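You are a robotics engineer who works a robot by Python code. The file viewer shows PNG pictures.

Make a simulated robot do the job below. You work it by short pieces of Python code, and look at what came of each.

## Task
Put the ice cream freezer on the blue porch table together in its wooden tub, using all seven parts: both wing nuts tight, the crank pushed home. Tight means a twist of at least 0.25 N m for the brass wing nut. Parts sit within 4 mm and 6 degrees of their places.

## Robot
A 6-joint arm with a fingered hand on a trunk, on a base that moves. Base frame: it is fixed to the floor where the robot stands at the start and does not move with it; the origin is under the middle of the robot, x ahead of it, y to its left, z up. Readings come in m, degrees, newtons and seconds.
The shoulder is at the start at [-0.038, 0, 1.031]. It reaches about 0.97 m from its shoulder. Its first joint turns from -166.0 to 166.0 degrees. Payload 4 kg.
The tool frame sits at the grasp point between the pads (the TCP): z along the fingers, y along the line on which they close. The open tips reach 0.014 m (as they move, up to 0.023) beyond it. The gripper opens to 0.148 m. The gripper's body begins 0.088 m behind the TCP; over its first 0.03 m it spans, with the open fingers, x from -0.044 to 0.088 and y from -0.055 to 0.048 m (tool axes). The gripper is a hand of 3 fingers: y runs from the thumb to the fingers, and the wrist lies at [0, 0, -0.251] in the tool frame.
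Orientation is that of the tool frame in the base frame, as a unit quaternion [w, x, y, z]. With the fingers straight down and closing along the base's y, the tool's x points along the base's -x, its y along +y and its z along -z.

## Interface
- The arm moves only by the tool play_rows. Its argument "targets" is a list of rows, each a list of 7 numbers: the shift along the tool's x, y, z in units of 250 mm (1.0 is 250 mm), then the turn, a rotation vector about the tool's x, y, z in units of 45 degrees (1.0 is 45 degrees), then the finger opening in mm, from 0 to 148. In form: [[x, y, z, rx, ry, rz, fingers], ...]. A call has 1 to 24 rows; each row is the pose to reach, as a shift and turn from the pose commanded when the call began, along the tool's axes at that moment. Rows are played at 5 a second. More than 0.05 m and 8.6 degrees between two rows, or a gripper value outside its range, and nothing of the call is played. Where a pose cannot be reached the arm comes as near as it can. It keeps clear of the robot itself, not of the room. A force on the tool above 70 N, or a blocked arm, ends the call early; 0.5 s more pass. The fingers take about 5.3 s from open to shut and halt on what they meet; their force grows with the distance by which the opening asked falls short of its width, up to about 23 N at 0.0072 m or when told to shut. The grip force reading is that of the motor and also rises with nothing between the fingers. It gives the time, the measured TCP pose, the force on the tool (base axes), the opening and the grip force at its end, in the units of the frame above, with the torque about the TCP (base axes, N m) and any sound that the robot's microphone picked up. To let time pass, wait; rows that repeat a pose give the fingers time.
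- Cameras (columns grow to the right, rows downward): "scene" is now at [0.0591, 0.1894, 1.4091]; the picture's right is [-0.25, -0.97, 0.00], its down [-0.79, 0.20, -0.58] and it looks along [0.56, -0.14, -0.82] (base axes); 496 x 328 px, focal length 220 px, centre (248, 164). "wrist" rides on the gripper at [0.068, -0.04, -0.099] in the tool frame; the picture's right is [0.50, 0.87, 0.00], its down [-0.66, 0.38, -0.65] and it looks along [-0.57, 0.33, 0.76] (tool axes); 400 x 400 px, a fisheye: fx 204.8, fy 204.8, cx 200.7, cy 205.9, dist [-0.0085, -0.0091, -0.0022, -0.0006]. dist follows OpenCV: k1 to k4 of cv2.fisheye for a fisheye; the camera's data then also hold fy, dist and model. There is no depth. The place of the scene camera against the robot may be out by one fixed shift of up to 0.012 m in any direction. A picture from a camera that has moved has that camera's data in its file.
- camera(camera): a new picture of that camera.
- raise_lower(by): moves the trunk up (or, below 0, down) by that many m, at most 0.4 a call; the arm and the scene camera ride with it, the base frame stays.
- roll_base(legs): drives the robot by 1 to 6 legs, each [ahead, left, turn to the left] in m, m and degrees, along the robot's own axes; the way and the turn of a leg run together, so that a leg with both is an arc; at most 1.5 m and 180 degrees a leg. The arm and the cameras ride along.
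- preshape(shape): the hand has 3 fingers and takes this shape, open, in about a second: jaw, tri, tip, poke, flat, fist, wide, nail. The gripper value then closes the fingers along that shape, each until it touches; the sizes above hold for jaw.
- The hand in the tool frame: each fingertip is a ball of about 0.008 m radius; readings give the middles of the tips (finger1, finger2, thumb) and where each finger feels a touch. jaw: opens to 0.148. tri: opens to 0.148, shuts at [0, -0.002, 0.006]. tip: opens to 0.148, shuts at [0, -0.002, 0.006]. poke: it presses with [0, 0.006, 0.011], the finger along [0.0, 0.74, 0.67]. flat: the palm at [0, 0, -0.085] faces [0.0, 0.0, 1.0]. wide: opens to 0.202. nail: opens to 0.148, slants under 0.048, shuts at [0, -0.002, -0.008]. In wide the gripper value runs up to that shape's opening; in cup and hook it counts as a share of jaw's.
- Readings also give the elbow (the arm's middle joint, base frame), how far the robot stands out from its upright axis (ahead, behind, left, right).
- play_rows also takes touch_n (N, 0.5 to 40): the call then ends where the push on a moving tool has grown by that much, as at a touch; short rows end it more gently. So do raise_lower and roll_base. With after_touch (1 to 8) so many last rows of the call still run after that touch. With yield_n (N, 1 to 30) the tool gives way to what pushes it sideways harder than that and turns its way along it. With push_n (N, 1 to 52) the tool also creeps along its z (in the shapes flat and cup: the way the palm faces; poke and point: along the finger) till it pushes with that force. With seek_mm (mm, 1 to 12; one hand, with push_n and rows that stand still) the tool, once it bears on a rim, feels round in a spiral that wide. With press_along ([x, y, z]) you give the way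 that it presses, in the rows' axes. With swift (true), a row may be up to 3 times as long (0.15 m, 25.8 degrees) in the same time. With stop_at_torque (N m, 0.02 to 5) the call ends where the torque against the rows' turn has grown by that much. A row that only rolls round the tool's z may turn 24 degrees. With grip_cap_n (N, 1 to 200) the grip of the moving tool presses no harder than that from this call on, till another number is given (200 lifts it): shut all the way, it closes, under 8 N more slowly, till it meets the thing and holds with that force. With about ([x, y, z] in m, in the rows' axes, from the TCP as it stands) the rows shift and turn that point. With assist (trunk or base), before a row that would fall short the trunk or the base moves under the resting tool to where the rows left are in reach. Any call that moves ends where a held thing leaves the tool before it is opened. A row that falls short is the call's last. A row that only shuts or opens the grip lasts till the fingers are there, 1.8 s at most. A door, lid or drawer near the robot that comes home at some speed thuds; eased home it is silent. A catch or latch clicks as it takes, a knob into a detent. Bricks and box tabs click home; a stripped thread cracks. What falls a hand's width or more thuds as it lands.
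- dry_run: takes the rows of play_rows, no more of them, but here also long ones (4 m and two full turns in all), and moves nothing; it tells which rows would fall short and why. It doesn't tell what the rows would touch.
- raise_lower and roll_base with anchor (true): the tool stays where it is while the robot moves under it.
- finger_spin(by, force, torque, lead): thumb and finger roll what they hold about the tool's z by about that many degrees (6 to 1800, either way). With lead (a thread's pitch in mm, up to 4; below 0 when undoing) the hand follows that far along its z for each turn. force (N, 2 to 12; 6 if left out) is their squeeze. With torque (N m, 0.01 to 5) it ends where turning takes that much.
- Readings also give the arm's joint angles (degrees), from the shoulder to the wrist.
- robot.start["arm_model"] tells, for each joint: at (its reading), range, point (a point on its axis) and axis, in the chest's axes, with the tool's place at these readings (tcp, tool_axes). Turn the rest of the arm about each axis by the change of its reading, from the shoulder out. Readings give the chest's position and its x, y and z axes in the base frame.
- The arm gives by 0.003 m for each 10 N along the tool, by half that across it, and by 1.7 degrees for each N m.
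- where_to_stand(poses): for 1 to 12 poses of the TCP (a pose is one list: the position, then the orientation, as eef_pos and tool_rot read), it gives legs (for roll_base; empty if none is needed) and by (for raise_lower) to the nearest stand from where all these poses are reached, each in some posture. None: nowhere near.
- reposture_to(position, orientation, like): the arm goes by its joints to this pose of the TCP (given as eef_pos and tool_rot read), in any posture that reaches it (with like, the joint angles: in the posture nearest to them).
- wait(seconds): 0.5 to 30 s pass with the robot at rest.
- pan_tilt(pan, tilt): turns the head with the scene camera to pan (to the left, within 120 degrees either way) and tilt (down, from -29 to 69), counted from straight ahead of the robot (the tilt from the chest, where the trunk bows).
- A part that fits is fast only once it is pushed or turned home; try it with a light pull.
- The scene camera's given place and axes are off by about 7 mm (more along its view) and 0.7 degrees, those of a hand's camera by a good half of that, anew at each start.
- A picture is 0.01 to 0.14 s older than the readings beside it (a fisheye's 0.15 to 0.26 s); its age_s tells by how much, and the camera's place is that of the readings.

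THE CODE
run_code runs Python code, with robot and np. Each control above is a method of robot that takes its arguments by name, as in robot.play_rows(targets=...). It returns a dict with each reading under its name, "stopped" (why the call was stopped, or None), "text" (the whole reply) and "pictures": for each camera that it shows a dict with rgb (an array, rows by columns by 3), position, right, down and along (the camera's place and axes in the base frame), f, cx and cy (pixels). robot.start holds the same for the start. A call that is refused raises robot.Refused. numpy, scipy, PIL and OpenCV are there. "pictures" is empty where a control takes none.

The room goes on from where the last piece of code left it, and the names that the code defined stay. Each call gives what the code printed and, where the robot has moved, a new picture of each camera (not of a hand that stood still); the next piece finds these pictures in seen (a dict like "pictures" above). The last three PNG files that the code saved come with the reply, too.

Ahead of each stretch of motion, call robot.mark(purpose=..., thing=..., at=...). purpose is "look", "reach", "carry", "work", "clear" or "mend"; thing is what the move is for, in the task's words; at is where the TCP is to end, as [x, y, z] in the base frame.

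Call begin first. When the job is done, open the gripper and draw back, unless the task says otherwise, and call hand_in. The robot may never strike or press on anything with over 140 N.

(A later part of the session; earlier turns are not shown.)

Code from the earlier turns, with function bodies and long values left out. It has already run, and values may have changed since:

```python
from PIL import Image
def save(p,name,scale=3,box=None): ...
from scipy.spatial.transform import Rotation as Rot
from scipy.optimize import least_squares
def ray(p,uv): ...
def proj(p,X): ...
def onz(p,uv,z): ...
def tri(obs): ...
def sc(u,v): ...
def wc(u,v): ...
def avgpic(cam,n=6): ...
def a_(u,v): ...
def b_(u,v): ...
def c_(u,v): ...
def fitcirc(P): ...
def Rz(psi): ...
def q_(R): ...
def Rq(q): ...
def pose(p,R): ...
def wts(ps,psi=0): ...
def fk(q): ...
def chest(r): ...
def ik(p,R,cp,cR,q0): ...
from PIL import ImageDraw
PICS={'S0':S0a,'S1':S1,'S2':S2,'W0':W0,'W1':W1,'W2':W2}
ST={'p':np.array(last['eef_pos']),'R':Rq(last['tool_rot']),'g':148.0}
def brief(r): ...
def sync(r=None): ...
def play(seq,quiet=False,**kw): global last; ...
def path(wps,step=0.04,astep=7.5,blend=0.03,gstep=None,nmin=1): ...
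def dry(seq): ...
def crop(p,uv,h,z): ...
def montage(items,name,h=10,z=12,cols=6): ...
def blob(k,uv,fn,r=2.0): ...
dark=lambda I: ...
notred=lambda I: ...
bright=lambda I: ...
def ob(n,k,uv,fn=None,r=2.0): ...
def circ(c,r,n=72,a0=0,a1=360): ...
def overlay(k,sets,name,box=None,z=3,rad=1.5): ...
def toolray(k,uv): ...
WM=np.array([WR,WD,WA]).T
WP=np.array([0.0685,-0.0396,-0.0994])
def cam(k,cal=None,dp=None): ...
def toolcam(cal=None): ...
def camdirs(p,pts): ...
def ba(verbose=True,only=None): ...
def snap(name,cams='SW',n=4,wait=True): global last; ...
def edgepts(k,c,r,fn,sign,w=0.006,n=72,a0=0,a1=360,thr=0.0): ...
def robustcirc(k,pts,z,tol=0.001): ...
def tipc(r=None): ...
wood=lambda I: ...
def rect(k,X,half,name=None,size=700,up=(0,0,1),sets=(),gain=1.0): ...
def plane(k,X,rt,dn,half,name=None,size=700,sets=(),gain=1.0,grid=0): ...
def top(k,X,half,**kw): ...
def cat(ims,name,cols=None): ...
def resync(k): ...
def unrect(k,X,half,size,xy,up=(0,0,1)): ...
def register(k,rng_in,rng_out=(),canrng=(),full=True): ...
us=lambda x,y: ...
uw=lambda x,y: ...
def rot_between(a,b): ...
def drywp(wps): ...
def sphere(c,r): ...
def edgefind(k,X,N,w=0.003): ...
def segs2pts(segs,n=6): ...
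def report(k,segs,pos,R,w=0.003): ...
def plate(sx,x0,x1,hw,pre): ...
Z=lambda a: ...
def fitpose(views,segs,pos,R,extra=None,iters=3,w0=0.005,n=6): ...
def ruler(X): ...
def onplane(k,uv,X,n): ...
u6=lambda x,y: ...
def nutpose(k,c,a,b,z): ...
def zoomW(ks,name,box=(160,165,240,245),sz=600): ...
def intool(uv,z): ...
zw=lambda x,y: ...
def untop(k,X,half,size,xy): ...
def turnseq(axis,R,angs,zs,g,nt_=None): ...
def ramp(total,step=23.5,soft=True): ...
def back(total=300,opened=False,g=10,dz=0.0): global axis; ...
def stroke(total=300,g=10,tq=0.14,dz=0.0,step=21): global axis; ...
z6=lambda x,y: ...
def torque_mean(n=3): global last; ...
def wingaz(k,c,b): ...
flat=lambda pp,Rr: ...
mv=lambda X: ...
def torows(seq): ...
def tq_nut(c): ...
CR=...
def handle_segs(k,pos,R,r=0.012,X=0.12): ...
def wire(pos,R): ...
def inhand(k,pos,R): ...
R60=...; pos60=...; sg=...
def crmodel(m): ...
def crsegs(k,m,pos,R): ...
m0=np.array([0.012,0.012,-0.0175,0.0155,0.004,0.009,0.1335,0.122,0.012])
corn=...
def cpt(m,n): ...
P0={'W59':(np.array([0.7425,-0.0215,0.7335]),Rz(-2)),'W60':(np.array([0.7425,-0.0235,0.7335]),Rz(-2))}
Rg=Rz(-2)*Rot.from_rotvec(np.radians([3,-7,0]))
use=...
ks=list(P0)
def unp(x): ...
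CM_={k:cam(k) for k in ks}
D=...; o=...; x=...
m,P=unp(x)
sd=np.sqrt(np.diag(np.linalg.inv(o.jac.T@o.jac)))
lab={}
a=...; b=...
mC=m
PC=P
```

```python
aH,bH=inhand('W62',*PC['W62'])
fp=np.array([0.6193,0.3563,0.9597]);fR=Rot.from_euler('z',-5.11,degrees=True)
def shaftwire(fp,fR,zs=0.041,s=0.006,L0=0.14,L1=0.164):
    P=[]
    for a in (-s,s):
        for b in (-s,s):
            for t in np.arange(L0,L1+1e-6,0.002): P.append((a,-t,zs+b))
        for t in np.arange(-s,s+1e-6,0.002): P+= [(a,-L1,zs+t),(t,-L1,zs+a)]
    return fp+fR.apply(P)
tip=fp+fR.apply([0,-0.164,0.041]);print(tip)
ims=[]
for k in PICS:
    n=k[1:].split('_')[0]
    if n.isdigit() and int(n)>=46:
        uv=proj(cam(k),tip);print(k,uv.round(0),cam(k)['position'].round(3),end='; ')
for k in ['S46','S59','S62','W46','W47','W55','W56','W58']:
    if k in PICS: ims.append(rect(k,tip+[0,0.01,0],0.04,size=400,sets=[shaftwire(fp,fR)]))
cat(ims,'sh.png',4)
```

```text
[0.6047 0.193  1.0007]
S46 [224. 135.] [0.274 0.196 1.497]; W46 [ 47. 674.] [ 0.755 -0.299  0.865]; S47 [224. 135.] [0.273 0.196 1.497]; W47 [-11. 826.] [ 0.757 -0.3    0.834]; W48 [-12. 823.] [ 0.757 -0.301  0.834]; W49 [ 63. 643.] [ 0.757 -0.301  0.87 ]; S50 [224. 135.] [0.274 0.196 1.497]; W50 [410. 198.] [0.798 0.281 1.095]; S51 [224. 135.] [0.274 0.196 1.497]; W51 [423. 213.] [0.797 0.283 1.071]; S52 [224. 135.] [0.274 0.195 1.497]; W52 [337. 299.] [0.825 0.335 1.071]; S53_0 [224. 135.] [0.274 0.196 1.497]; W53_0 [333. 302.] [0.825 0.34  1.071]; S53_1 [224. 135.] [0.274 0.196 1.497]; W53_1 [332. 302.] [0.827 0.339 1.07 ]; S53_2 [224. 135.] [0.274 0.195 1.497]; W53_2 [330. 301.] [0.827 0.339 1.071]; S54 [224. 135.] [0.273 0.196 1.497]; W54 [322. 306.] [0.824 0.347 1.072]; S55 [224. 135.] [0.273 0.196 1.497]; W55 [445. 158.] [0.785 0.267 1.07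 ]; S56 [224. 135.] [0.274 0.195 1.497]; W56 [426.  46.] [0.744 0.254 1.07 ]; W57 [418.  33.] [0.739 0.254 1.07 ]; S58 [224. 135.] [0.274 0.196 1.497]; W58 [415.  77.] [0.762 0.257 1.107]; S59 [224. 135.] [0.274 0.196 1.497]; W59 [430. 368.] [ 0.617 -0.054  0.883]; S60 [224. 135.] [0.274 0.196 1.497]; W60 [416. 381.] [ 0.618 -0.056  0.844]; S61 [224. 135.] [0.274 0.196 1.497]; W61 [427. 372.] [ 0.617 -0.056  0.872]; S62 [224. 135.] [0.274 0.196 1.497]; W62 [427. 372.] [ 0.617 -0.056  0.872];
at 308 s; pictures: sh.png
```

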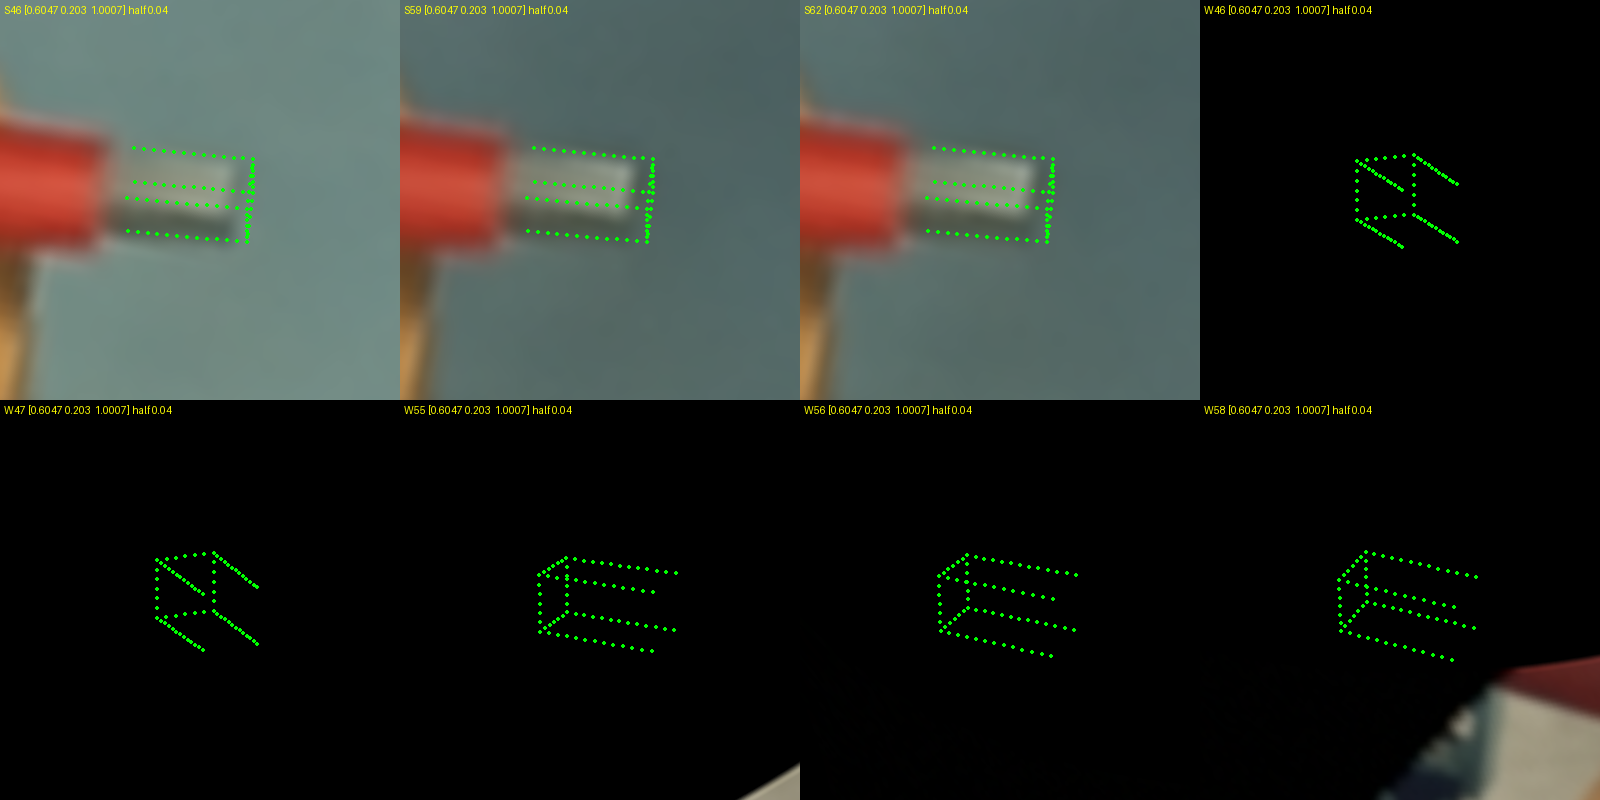

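```python
ims=[]
for k in ['S62','W52','W53_0','W54']:
    ims.append(rect(k,tip+[0,0.02,0],0.04,size=450,sets=[shaftwire(fp,fR,0.040,0.006,0.134,0.160)],gain=1.3))
for k in ['S62','W52','W53_0','W54']:
    ims.append(rect(k,tip+[0,0.02,0],0.04,size=450,gain=1.3))
cat(ims,'sh.png',4)
```

```text
at 308 s; pictures: sh.png
```

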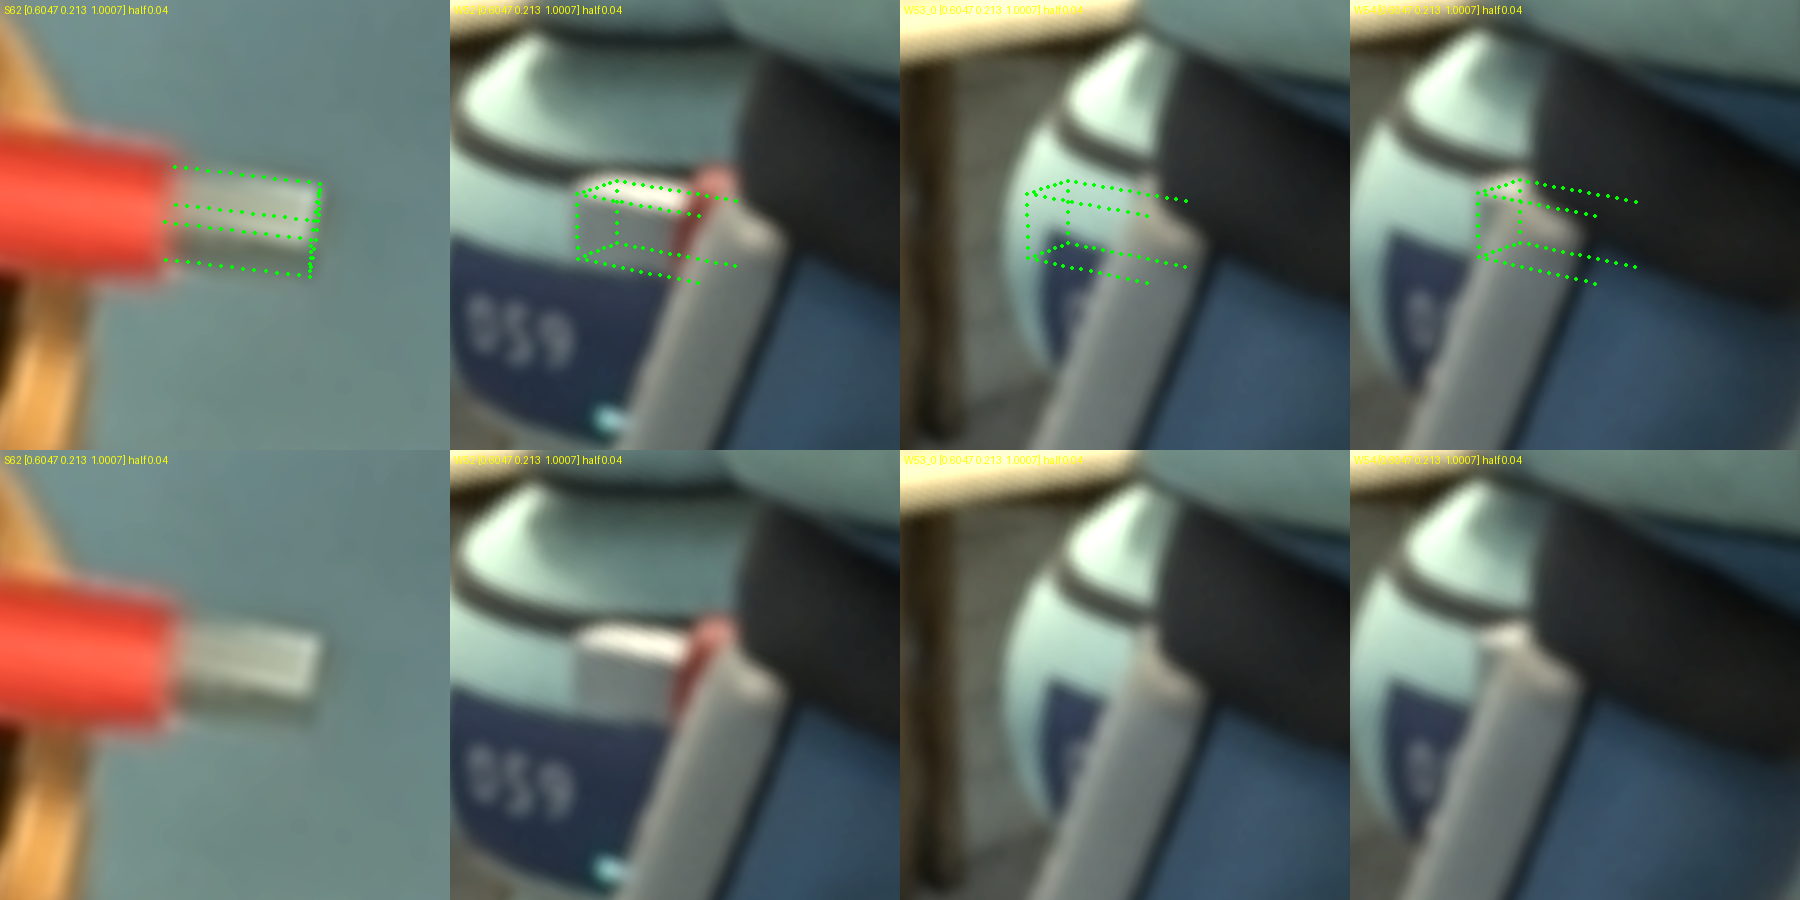

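```python
tip=fp+fR.apply([0,-0.160,0.0405]);Rc=Rz(-185.11);out=Rc.apply([0,1,0]);print(tip,out)
def handfor(gap,tip_=None,Rc_=None):
    Rc_=Rc if Rc_ is None else Rc_;t=tip if tip_ is None else tip_
    Rh=Rc_*bH.inv();hub=t+Rc_.apply([0,gap-mC[2],0]);return hub-Rh.apply(aH),Rh
tc=toolcam();im=Image.fromarray(PICS['W62']['rgb']).resize((1200,1200),Image.BICUBIC);d=ImageDraw.Draw(im)
for gap,col in ((0.06,(0,255,0)),(0.004,(255,0,255))):
    p,Rh=handfor(gap);print(gap,p)
    for u,v in proj(tc,Rh.inv().apply(shaftwire(fp,fR,0.0405,0.006,0.134,0.160)-p))*3: d.ellipse([u-1.5,v-1.5,u+1.5,v+1.5],fill=col)
im.save('pred.png')
pe,Re=handfor(0.06)
def Rw(psi,f_): return Rz(psi)*Rot.from_rotvec(bH.inv().as_rotvec()*f_)
seq=path([((0.693,-0.016,0.80),Rw(-15,0.1),0),((0.675,0.005,0.90),Rw(-80,0.45),0),((0.655,0.06,0.98),Rw(-145,0.8),0),(pe,Re,0)],step=0.014,astep=7,blend=0.03)
Wc=aH+bH.apply(wire(np.zeros(3),Rot.identity())*[1.04,1.1,1])
for p,R,g in seq[::2]+seq[-1:]:
    Q=p+R.apply(Wc);dt=np.linalg.norm(Q[:,:2]-[0.6194,0.3573],axis=1).min()-0.1175;ds=np.linalg.norm(Q-tip,axis=1).min()
    print(p.round(3),'tub',dt.round(3),'shaft',ds.round(3),'zmin',Q[:,2].min().round(3),'xmax',Q[:,0].max().round(3))
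print(len(seq));dry(seq[::2]+seq[-1:])
```

```text
[0.605  0.1969 1.0002] [-0.0891 -0.996   0.    ]
0.06 [0.6447 0.1095 1.0044]
0.004 [0.6497 0.1652 1.0044]
[ 0.695 -0.016  0.771] tub 0.162 shaft 0.264 zmin 0.742 xmax 0.757
[ 0.692 -0.015  0.794] tub 0.148 shaft 0.239 zmin 0.766 xmax 0.755
[ 0.689 -0.012  0.817] tub 0.135 shaft 0.215 zmin 0.79 xmax 0.749
[ 0.686 -0.008  0.839] tub 0.129 shaft 0.199 zmin 0.813 xmax 0.74
[ 0.682 -0.003  0.86 ] tub 0.133 shaft 0.192 zmin 0.835 xmax 0.727
[0.678 0.002 0.88 ] tub 0.145 shaft 0.17 zmin 0.857 xmax 0.735
[0.674 0.009 0.9  ] tub 0.144 shaft 0.15 zmin 0.877 xmax 0.752
[0.67  0.018 0.918] tub 0.135 shaft 0.136 zmin 0.896 xmax 0.766
[0.666 0.029 0.935] tub 0.13 shaft 0.13 zmin 0.914 xmax 0.778
[0.662 0.041 0.952] tub 0.131 shaft 0.131 zmin 0.932 xmax 0.784
[0.658 0.053 0.967] tub 0.135 shaft 0.134 zmin 0.948 xmax 0.784
[0.654 0.067 0.98 ] tub 0.142 shaft 0.127 zmin 0.962 xmax 0.776
[0.65  0.083 0.991] tub 0.143 shaft 0.1 zmin 0.973 xmax 0.762
[0.647 0.099 0.999] tub 0.118 shaft 0.075 zmin 0.983 xmax 0.741
[0.645 0.109 1.004] tub 0.102 shaft 0.06 zmin 0.988 xmax 0.736
[0.645 0.109 1.004] tub 0.102 shaft 0.06 zmin 0.988 xmax 0.736
29
dry: every row is in reach
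fingertips at the last pose, as now bent (base frame): [[0.651, 0.104, 1.003], [0.64, 0.105, 1.002], [0.647, 0.125, 1.0]]
at 308 s; pictures: scene, wrist, pred.png
```

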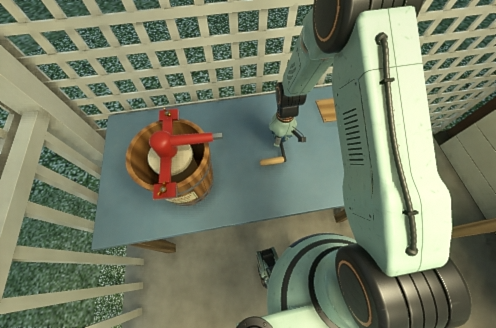

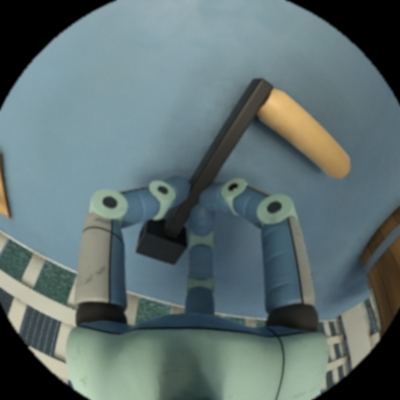

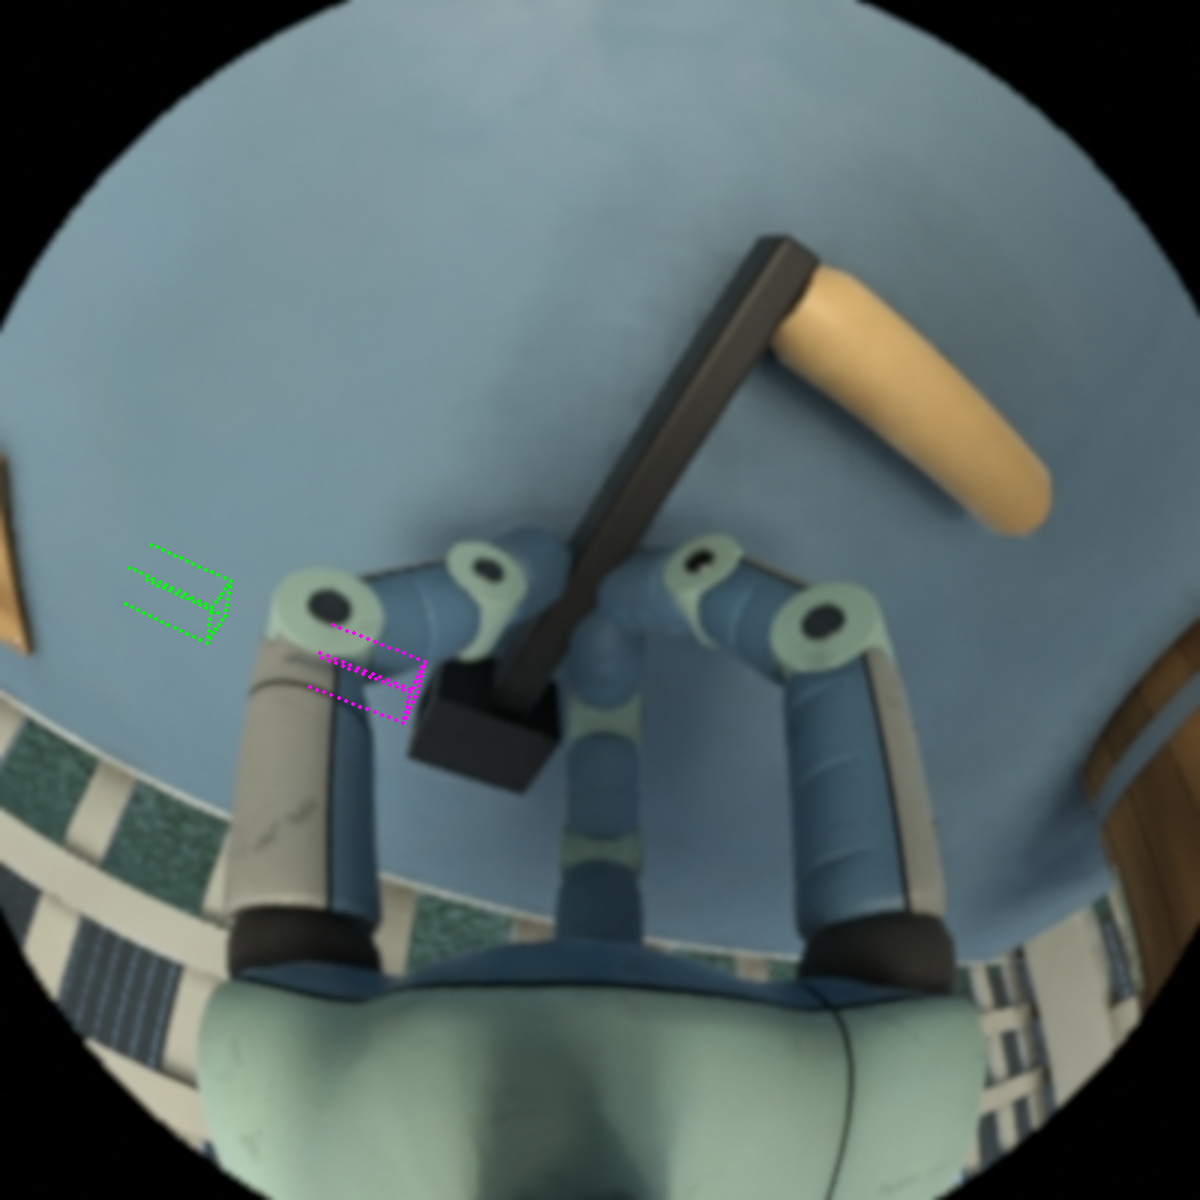

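```python
pe,Re=handfor(0.052)
seq=path([((0.693,-0.014,0.805),Rw(-24,0.1),0),((0.675,0.012,0.905),Rw(-82,0.45),0),((0.655,0.06,0.98),Rw(-140,0.8),0),(pe,Re,0)],step=0.016,astep=8.3,blend=0.03)
print(len(seq))
robot.mark(purpose='carry',thing='crank',at=[float(v) for v in handfor(-0.025)[0]])
r=play(seq)
snap('63')
save(PICS['W63'],'w.png',3);save(PICS['S63'],'s.png',6,(120,60,340,220))
```

```text
24
t 313.5 pos [0.6471, 0.1193, 1.003] rv [174.5  -8.1  -1.9] F [0.3, -0.4, -2.0] T [0.08, 0.09, 0.01] w 0.0208 gf 23.8 stopped None
   tips [[0.0058, 0.0054, 0.0002], [-0.0055, 0.0063, 0.0001], [-0.0007, -0.0151, 0.0037]] q [-18.5, 13.1, 0.0, 119.5, -11.4, 34.9, 123.0]
   >> touch: [-, -, [-0.0006, -0.0096, 0.0042]]
   >> joints allow a turn about the tool's z of: [50.0, -290.0]
settled [0.647, 0.1191, 1.0028] -cmd [ 1.5  1.7 -1.6] ['mean force: [-0.24, -0.12, -2.12]', 'touch: [-, -, [0.0002, -0.0096, 0.0041]]'] T [0.02, 0.09, -0.02]
at 314 s; pictures: scene, wrist, w.png, s.png
```

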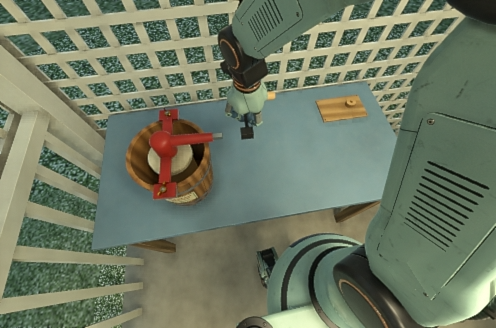

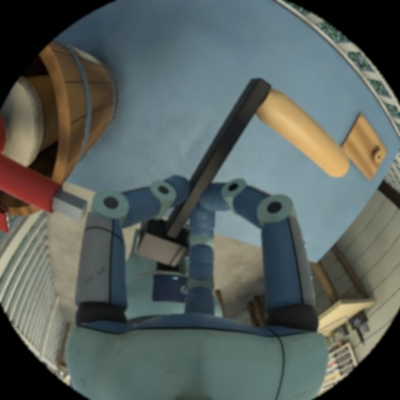

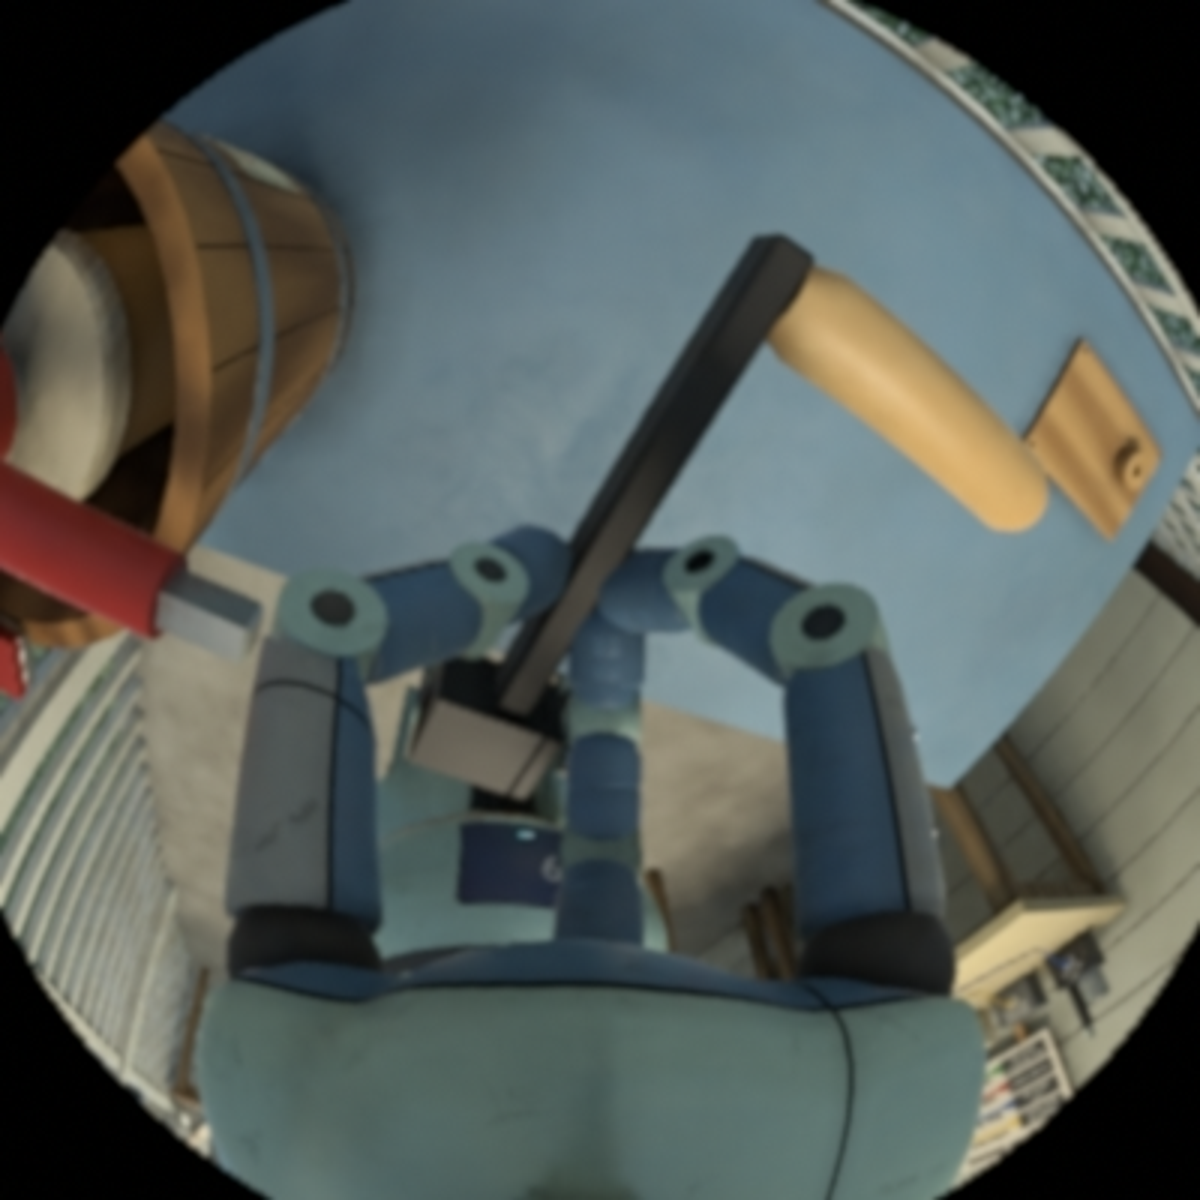

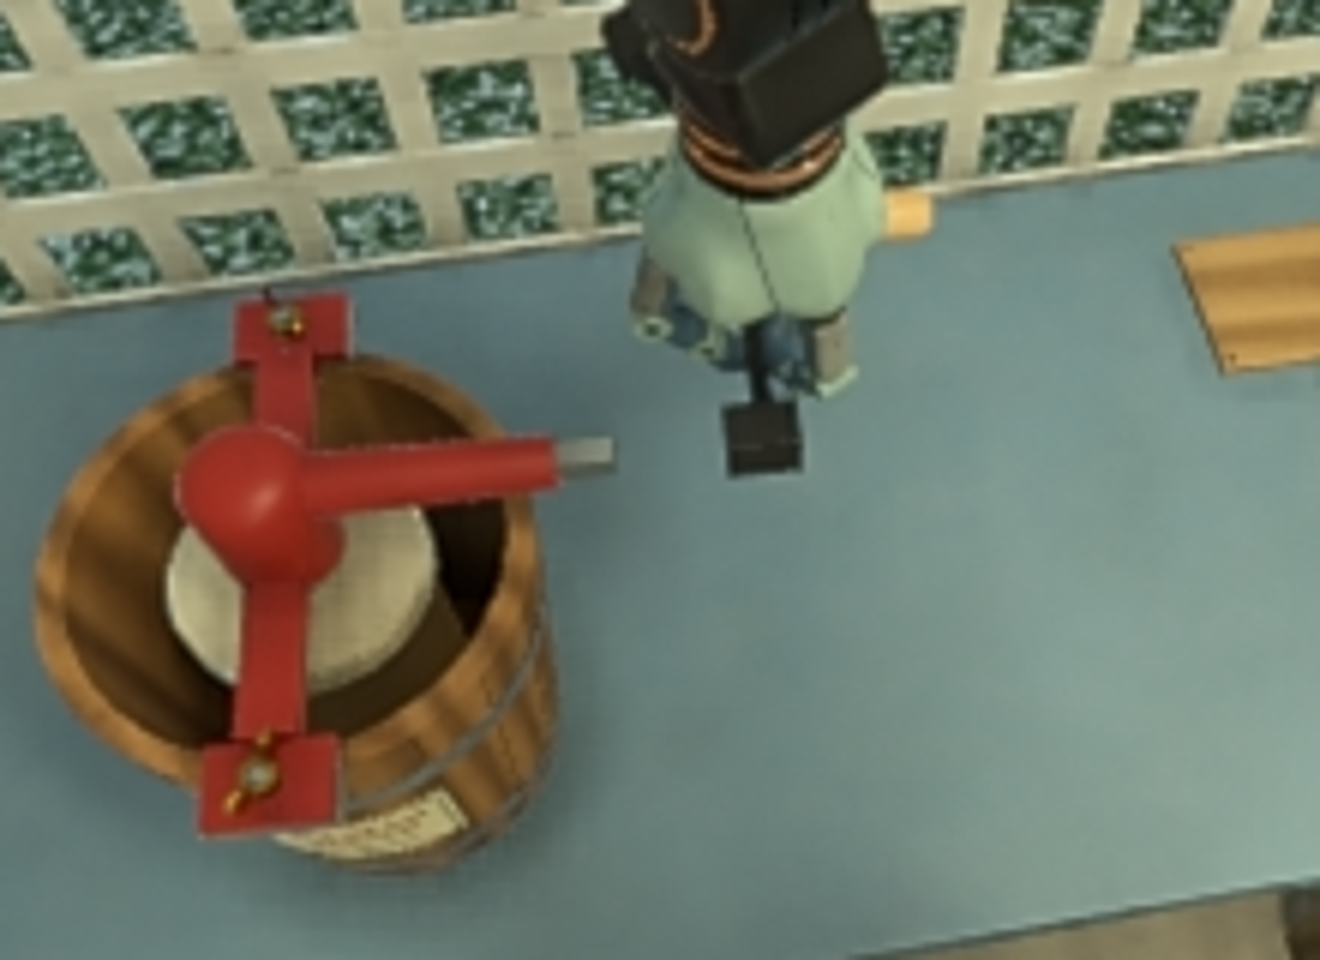

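```python
def handpose(k):
    p=PICS[k];M=np.array([p['right'],p['down'],p['along']]).T
    return 0.3*(np.array(p['position'])-M@WM.T@WP)+0.7*p['tcp'],Rot.from_matrix(M@WM.T)
def boxw(lo,hi,st=0.003):
    P=[]
    for ax_ in range(3):
        o=[i for i in range(3) if i!=ax_]
        for a in (lo[o[0]],hi[o[0]]):
            for b in (lo[o[1]],hi[o[1]]):
                for t in np.linspace(lo[ax_],hi[ax_],int((hi[ax_]-lo[ax_])/st)+2):
                    q=np.zeros(3);q[ax_]=t;q[o[0]]=a;q[o[1]]=b;P.append(q)
    return np.array(P)
HUB=boxw((-mC[0],mC[2],-mC[1]),(mC[0],mC[3],mC[1]));ARM=boxw((mC[0],-mC[4],-mC[5]),(mC[6],mC[4],mC[5]),0.005)
SH=boxw((-0.006,-0.026,-0.006),(0.006,0,0.006))
t,Rt=handpose('W63');hp,hR=t+Rt.apply(aH),Rt*bH
print('hand vs cmd',(t-ST['p'])*1000,(ST['R'].inv()*Rt).as_rotvec(degrees=True))
def showhs(n,hp,hR,tp,tR,name='hs.png',half=0.065):
    c=(hp+tp)/2+[0,0.005,0];S_=[hp+hR.apply(HUB),tp+tR.apply(SH),hp+hR.apply(ARM)]
    cat([rect('W'+n,c,half,size=750,sets=S_,gain=1.5),rect('S'+n,c,half,size=750,sets=S_,gain=1.5),rect('W'+n,c,half,size=750,gain=1.5),rect('S'+n,c,half,size=750,gain=1.5)],name,2)
showhs('63',hp,hR,tip,Rc)
```

```text
hand vs cmd [ 1.2159  1.5811 -1.5807] [0.0084 0.0561 0.535 ]
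at 314 s; pictures: hs.png
```

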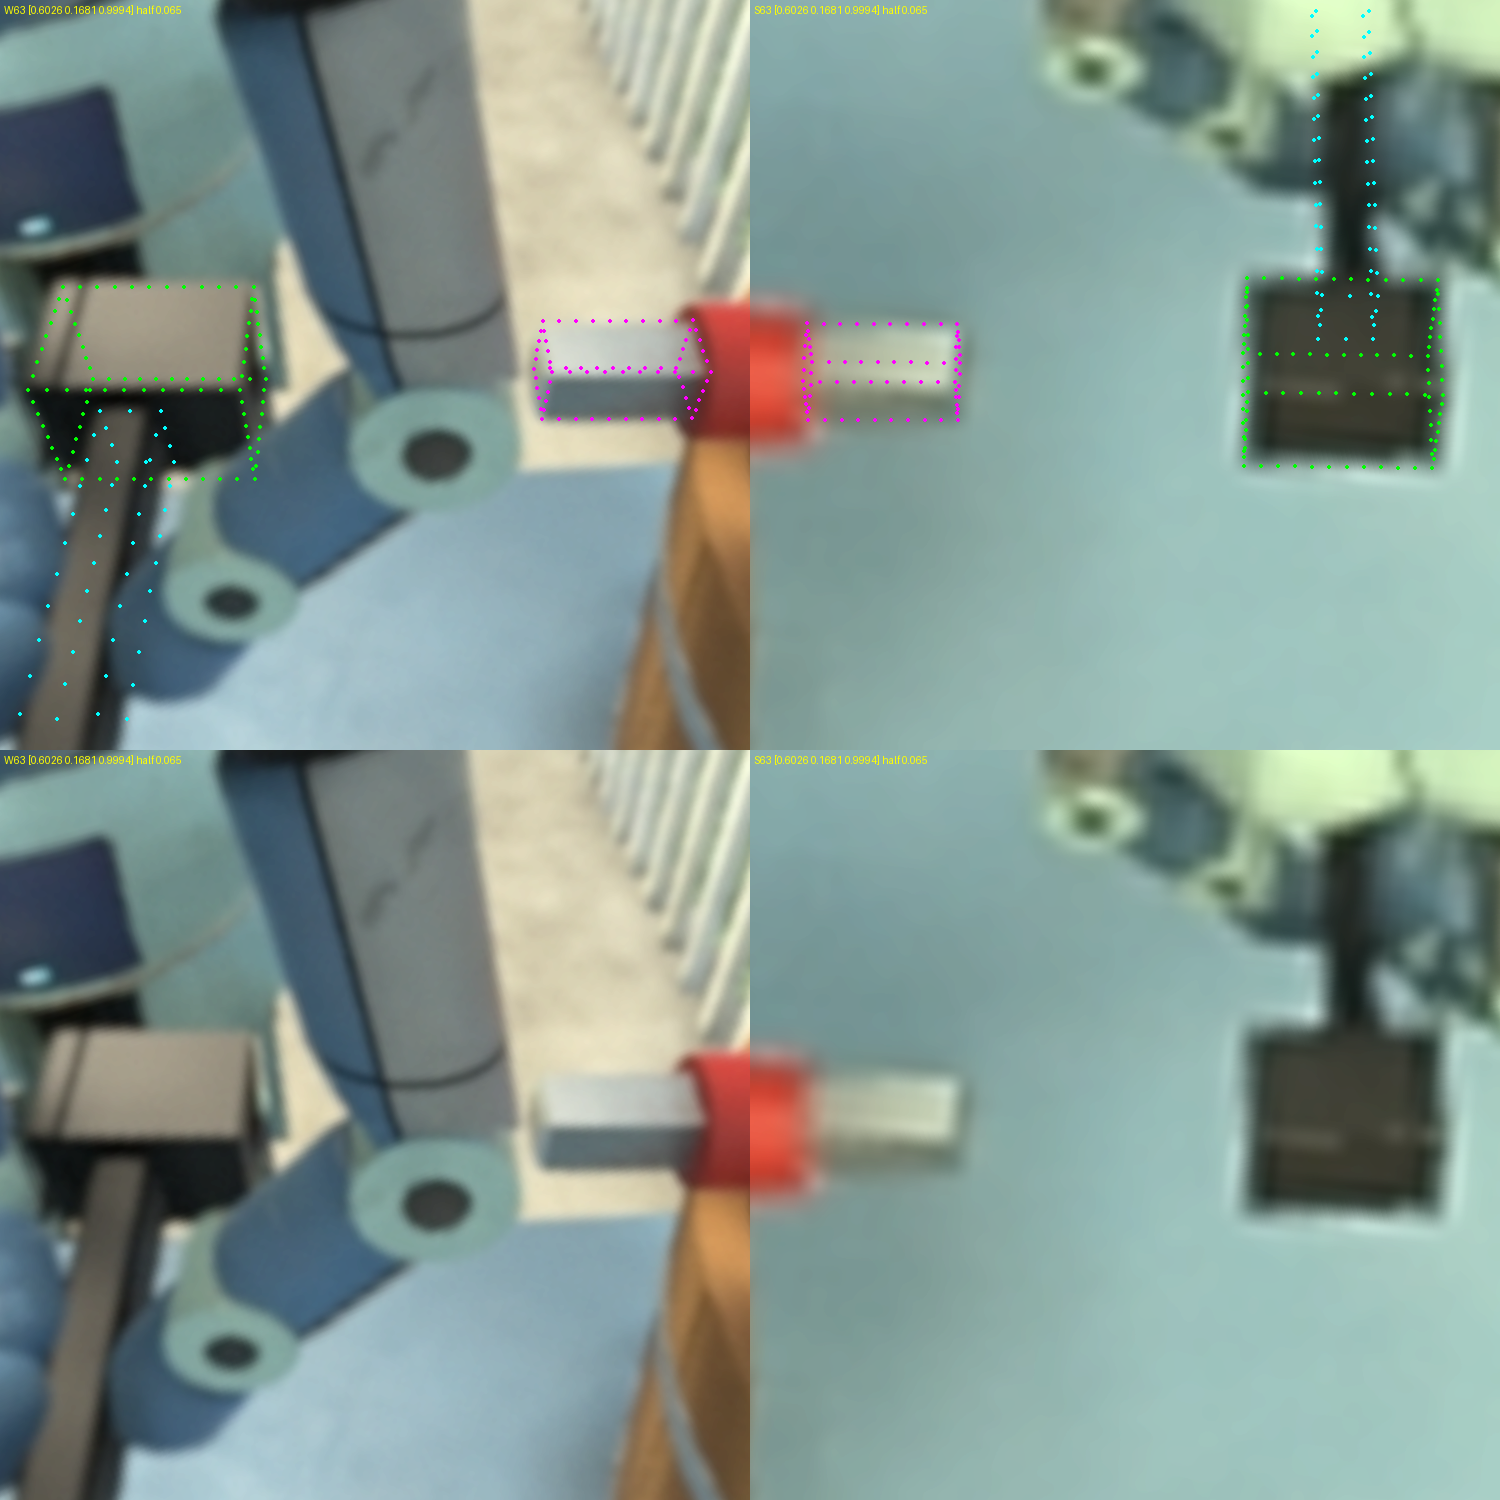

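```python
def crall(n,pos,R):
    s=crsegs('W'+n,mC,pos,R);hx_,hz_,ya,yb=mC[:4]
    s['sTop']=((hx_,ya,-hz_),(hx_,-0.006,-hz_),(0.8,0,-0.6));s['sBot']=((-hx_,ya,hz_),(-hx_,yb,hz_),(-0.8,0,0.6))
    s['sSock']=((-hx_,ya,-hz_),(hx_,ya,-hz_),(0,-1,0));s['sBack']=((-hx_,yb,-hz_),(hx_,yb,-hz_),(0,1,0))
    return s
def fitcrank(n,hp,hR,wn=('hFar','hNear','hBack','aTopBack','aBotSock','aEnd','aHand','h1','h2'),sn=('sTop','sBot','sSock','sBack'),w0=0.003,sg=(0.001,0.001,0.001)):
    g0=aH+bH.apply([0.047,0,0])
    def ex(p,R):
        a,b=inhand('W'+n,p,R);return (a+b.apply([0.047,0,0])-g0)/np.array(sg)
    for i in range(2): hp,hR=fitpose({'W'+n:list(wn),'S'+n:list(sn)},crall(n,hp,hR),hp,hR,ex,iters=2,w0=w0 if i==0 else 0.003)
    a,b=inhand('W'+n,hp,hR);print('in hand',a,b.as_rotvec(degrees=True).round(2));return hp,hR
hp,hR=fitcrank('63',hp,hR)
s_=0.006
SS={'wFar':((-s_,-0.022,-s_),(-s_,0,-s_),(-0.7,0,-0.7)),'wNear':((s_,-0.022,s_),(s_,0,s_),(0.7,0,0.7)),'wMid':((s_,-0.022,-s_),(s_,0,-s_),(0.7,0,0.7)),
    'sFar':((s_,-0.022,-s_),(s_,0,-s_),(0.8,0,-0.6)),'sNear':((-s_,-0.022,s_),(-s_,0,s_),(-0.8,0,0.6)),'sMid':((-s_,-0.022,-s_),(-s_,0,-s_),(-0.8,0,0.6)),'sEnd':((-s_,0,-s_),(s_,0,-s_),(0,1,0))}
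def housing(k,tp,tR,r=0.012,ys=(-0.10,-0.03)):
    c=tR.inv().apply(cam(k)['position']-tp);a=np.arctan2(c[2],c[0]);b=np.arccos(r/np.hypot(c[0],c[2]));o={}
    for sgn,nm in((1,'a'),(-1,'b')):
        n=np.array([np.cos(a+sgn*b),0,np.sin(a+sgn*b)]);o[k[0]+'ho'+nm]=(r*n+[0,ys[0],0],r*n+[0,ys[1],0],n)
    return o
report('W63',{k:v for k,v in SS.items() if k[0]=='w'},tip,Rc);report('S63',{k:v for k,v in SS.items() if k[0]=='s'},tip,Rc)
for ys in ((-0.045,-0.028),(-0.075,-0.05),(-0.105,-0.08)):
    for k in('W63','S63'):
        h=housing(k,tip,Rc,0.012,ys);report(k,h,tip,Rc)
print({k:v[2].round(2) for kk in ('W63','S63') for k,v in housing(kk,tip,Rc).items()})
def rel(hp,hR,tp=None):
    tp=tip if tp is None else tp
    print('socket centre vs tip (X,Y,Z mm)',(Rc.inv().apply(hp+hR.apply([0,mC[2],0])-tp)*1000).round(1),'rot',(Rc.inv()*hR).as_rotvec(degrees=True).round(2))
rel(hp,hR)
```

```text
pos [0.6002 0.1289 1.0001] ypr [  5.47  -2.22 178.88] sd [0.1 0.2 0.2 8.  5.3 1.9] {'W63hFar': -0.0, 'W63hNear': -0.1, 'W63hBack': 0.1, 'W63aTopBack': 0.3, 'W63aBotSock': -0.1, 'W63aEnd': 0.1, 'W63aHand': -0.4, 'W63h1': -0.2, 'W63h2': 0.3, 'S63sTop': -0.2, 'S63sBot': 0.1, 'S63sSock': 0.0, 'S63sBack': -0.1} [0.  0.2 0.3]
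pos [0.6002 0.1288 1.0001] ypr [  5.43  -2.28 178.92] sd [0.1 0.2 0.2 8.  5.3 1.9] {'W63hFar': -0.0, 'W63hNear': -0.1, 'W63hBack': -0.0, 'W63aTopBack': 0.4, 'W63aBotSock': -0.1, 'W63aEnd': 0.1, 'W63aHand': -0.4, 'W63h1': -0.2, 'W63h2': 0.3, 'S63sTop': -0.3, 'S63sBot': 0.1, 'S63sSock': 0.1, 'S63sBack': -0.1} [0.  0.2 0.3]
in hand [-0.0471 -0.0053 -0.0042] [ -0.11 -10.37  -0.14]
W63 wFar: -0.5±0.2 | wNear: 0.3±0.1 | wMid: 0.7±0.0
S63 sFar: -0.6±0.2 | sNear: 0.8±0.3 | sMid: 0.8±0.3 | sEnd: -0.2±0.2
W63 Whoa: 0.8±0.7 | Whob: -1.0±0.8
S63 Shoa: -1.1±0.2 | Shob: 0.3±0.1
W63 Whoa: 1.3±0.2 | Whob: 1.1±0.2
S63 Shoa: 0.3±0.9 | Shob: 1.5±0.2
W63 Whoa: 1.5±0.5 | Whob: 1.9±0.4
S63 Shoa: 1.2±0.3 | Shob: 1.5±0.5
{'Whoa': array([0.78, 0.  , 0.62]), 'Whob': array([-0.68,  0.  , -0.73]), 'Shoa': array([ 0.82,  0.  , -0.57]), 'Shob': array([-0.84,  0.  ,  0.54])}
socket centre vs tip (X,Y,Z mm) [ 1.3 50.2  0.5] rot [-1.28 -2.17  0.34]
at 314 s; pictures: none, as the robot has not moved
```

```python
tip=tip+Rc.apply([-0.00025,-0.0002,0.0008])
aH,bH=inhand('W63',hp,hR)
p,R=handfor(0.005);p=p-np.array([0.0006,0.0008,-0.0012])
r=play(path([(p,R,0)],step=0.008,astep=2))
snap('64')
t,Rt=handpose('W64');print('hand vs cmd',(t-ST['p'])*1000,(ST['R'].inv()*Rt).as_rotvec(degrees=True))
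hp,hR=fitcrank('64',t+Rt.apply(aH),Rt*bH,sn=('sTop','sBot','sBack'));rel(hp,hR)
showhs('64',hp,hR,tip,Rc,half=0.04)
```

```text
t 316.0 pos [0.6499, 0.1633, 1.0016] rv [174.5 -10.5  -1.2] F [0.1, 1.3, -2.2] T [0.04, 0.09, -0.02] w 0.0208 gf 22.7 stopped None
   tips [[0.0058, 0.0054, 0.0002], [-0.0055, 0.0063, 0.0001], [-0.0007, -0.0151, 0.0037]] q [-24.3, 14.5, 0.0, 118.0, -14.6, 33.5, 131.4]
   >> touch: [-, -, [0.0, -0.0098, 0.0047]]
   >> joints allow a turn about the tool's z of: [40.0, -300.0]
settled [0.6499, 0.1633, 1.0017] -cmd [ 1.3 -0.5 -3.3] ['mean force: [-0.26, -0.2, -1.57]', 'touch: [-, -, [-0.0006, -0.0097, 0.004]]'] T [0.08, 0.05, -0.02]
hand vs cmd [ 1.2398 -0.4713 -2.8682] [-0.3023  0.2742  0.2717]
pos [0.6038 0.1733 0.9981] ypr [  5.69  -0.5  179.53] sd [0.1 0.2 0.3 8.5 5.9 2. ] {'W64hFar': 0.2, 'W64hNear': -0.1, 'W64hBack': -0.2, 'W64aTopBack': 0.3, 'W64aBotSock': 0.0, 'W64aEnd': 0.0, 'W64aHand': -0.5, 'W64h1': -0.1, 'W64h2': 0.2, 'S64sTop': -0.2, 'S64sBot': 0.2, 'S64sBack': 0.2} [ 0.3  0.1 -0. ]
pos [0.6038 0.1733 0.9981] ypr [  5.69  -0.49 179.53] sd [0.1 0.2 0.3 8.5 5.9 2. ] {'W64hFar': 0.2, 'W64hNear': -0.1, 'W64hBack': -0.2, 'W64aTopBack': 0.3, 'W64aBotSock': 0.0, 'W64aEnd': 0.0, 'W64aHand': -0.5, 'W64h1': -0.1, 'W64h2': 0.2, 'S64sTop': -0.2, 'S64sBot': 0.2, 'S64sBack': 0.2} [ 0.3  0.1 -0. ]
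in hand [-0.0467 -0.0055 -0.0048] [ -0.4  -11.09   0.1 ]
socket centre vs tip (X,Y,Z mm) [1.3 5.8 1.4] rot [-0.52 -0.44  0.58]
at 316 s; pictures: scene, wrist, hs.png
```

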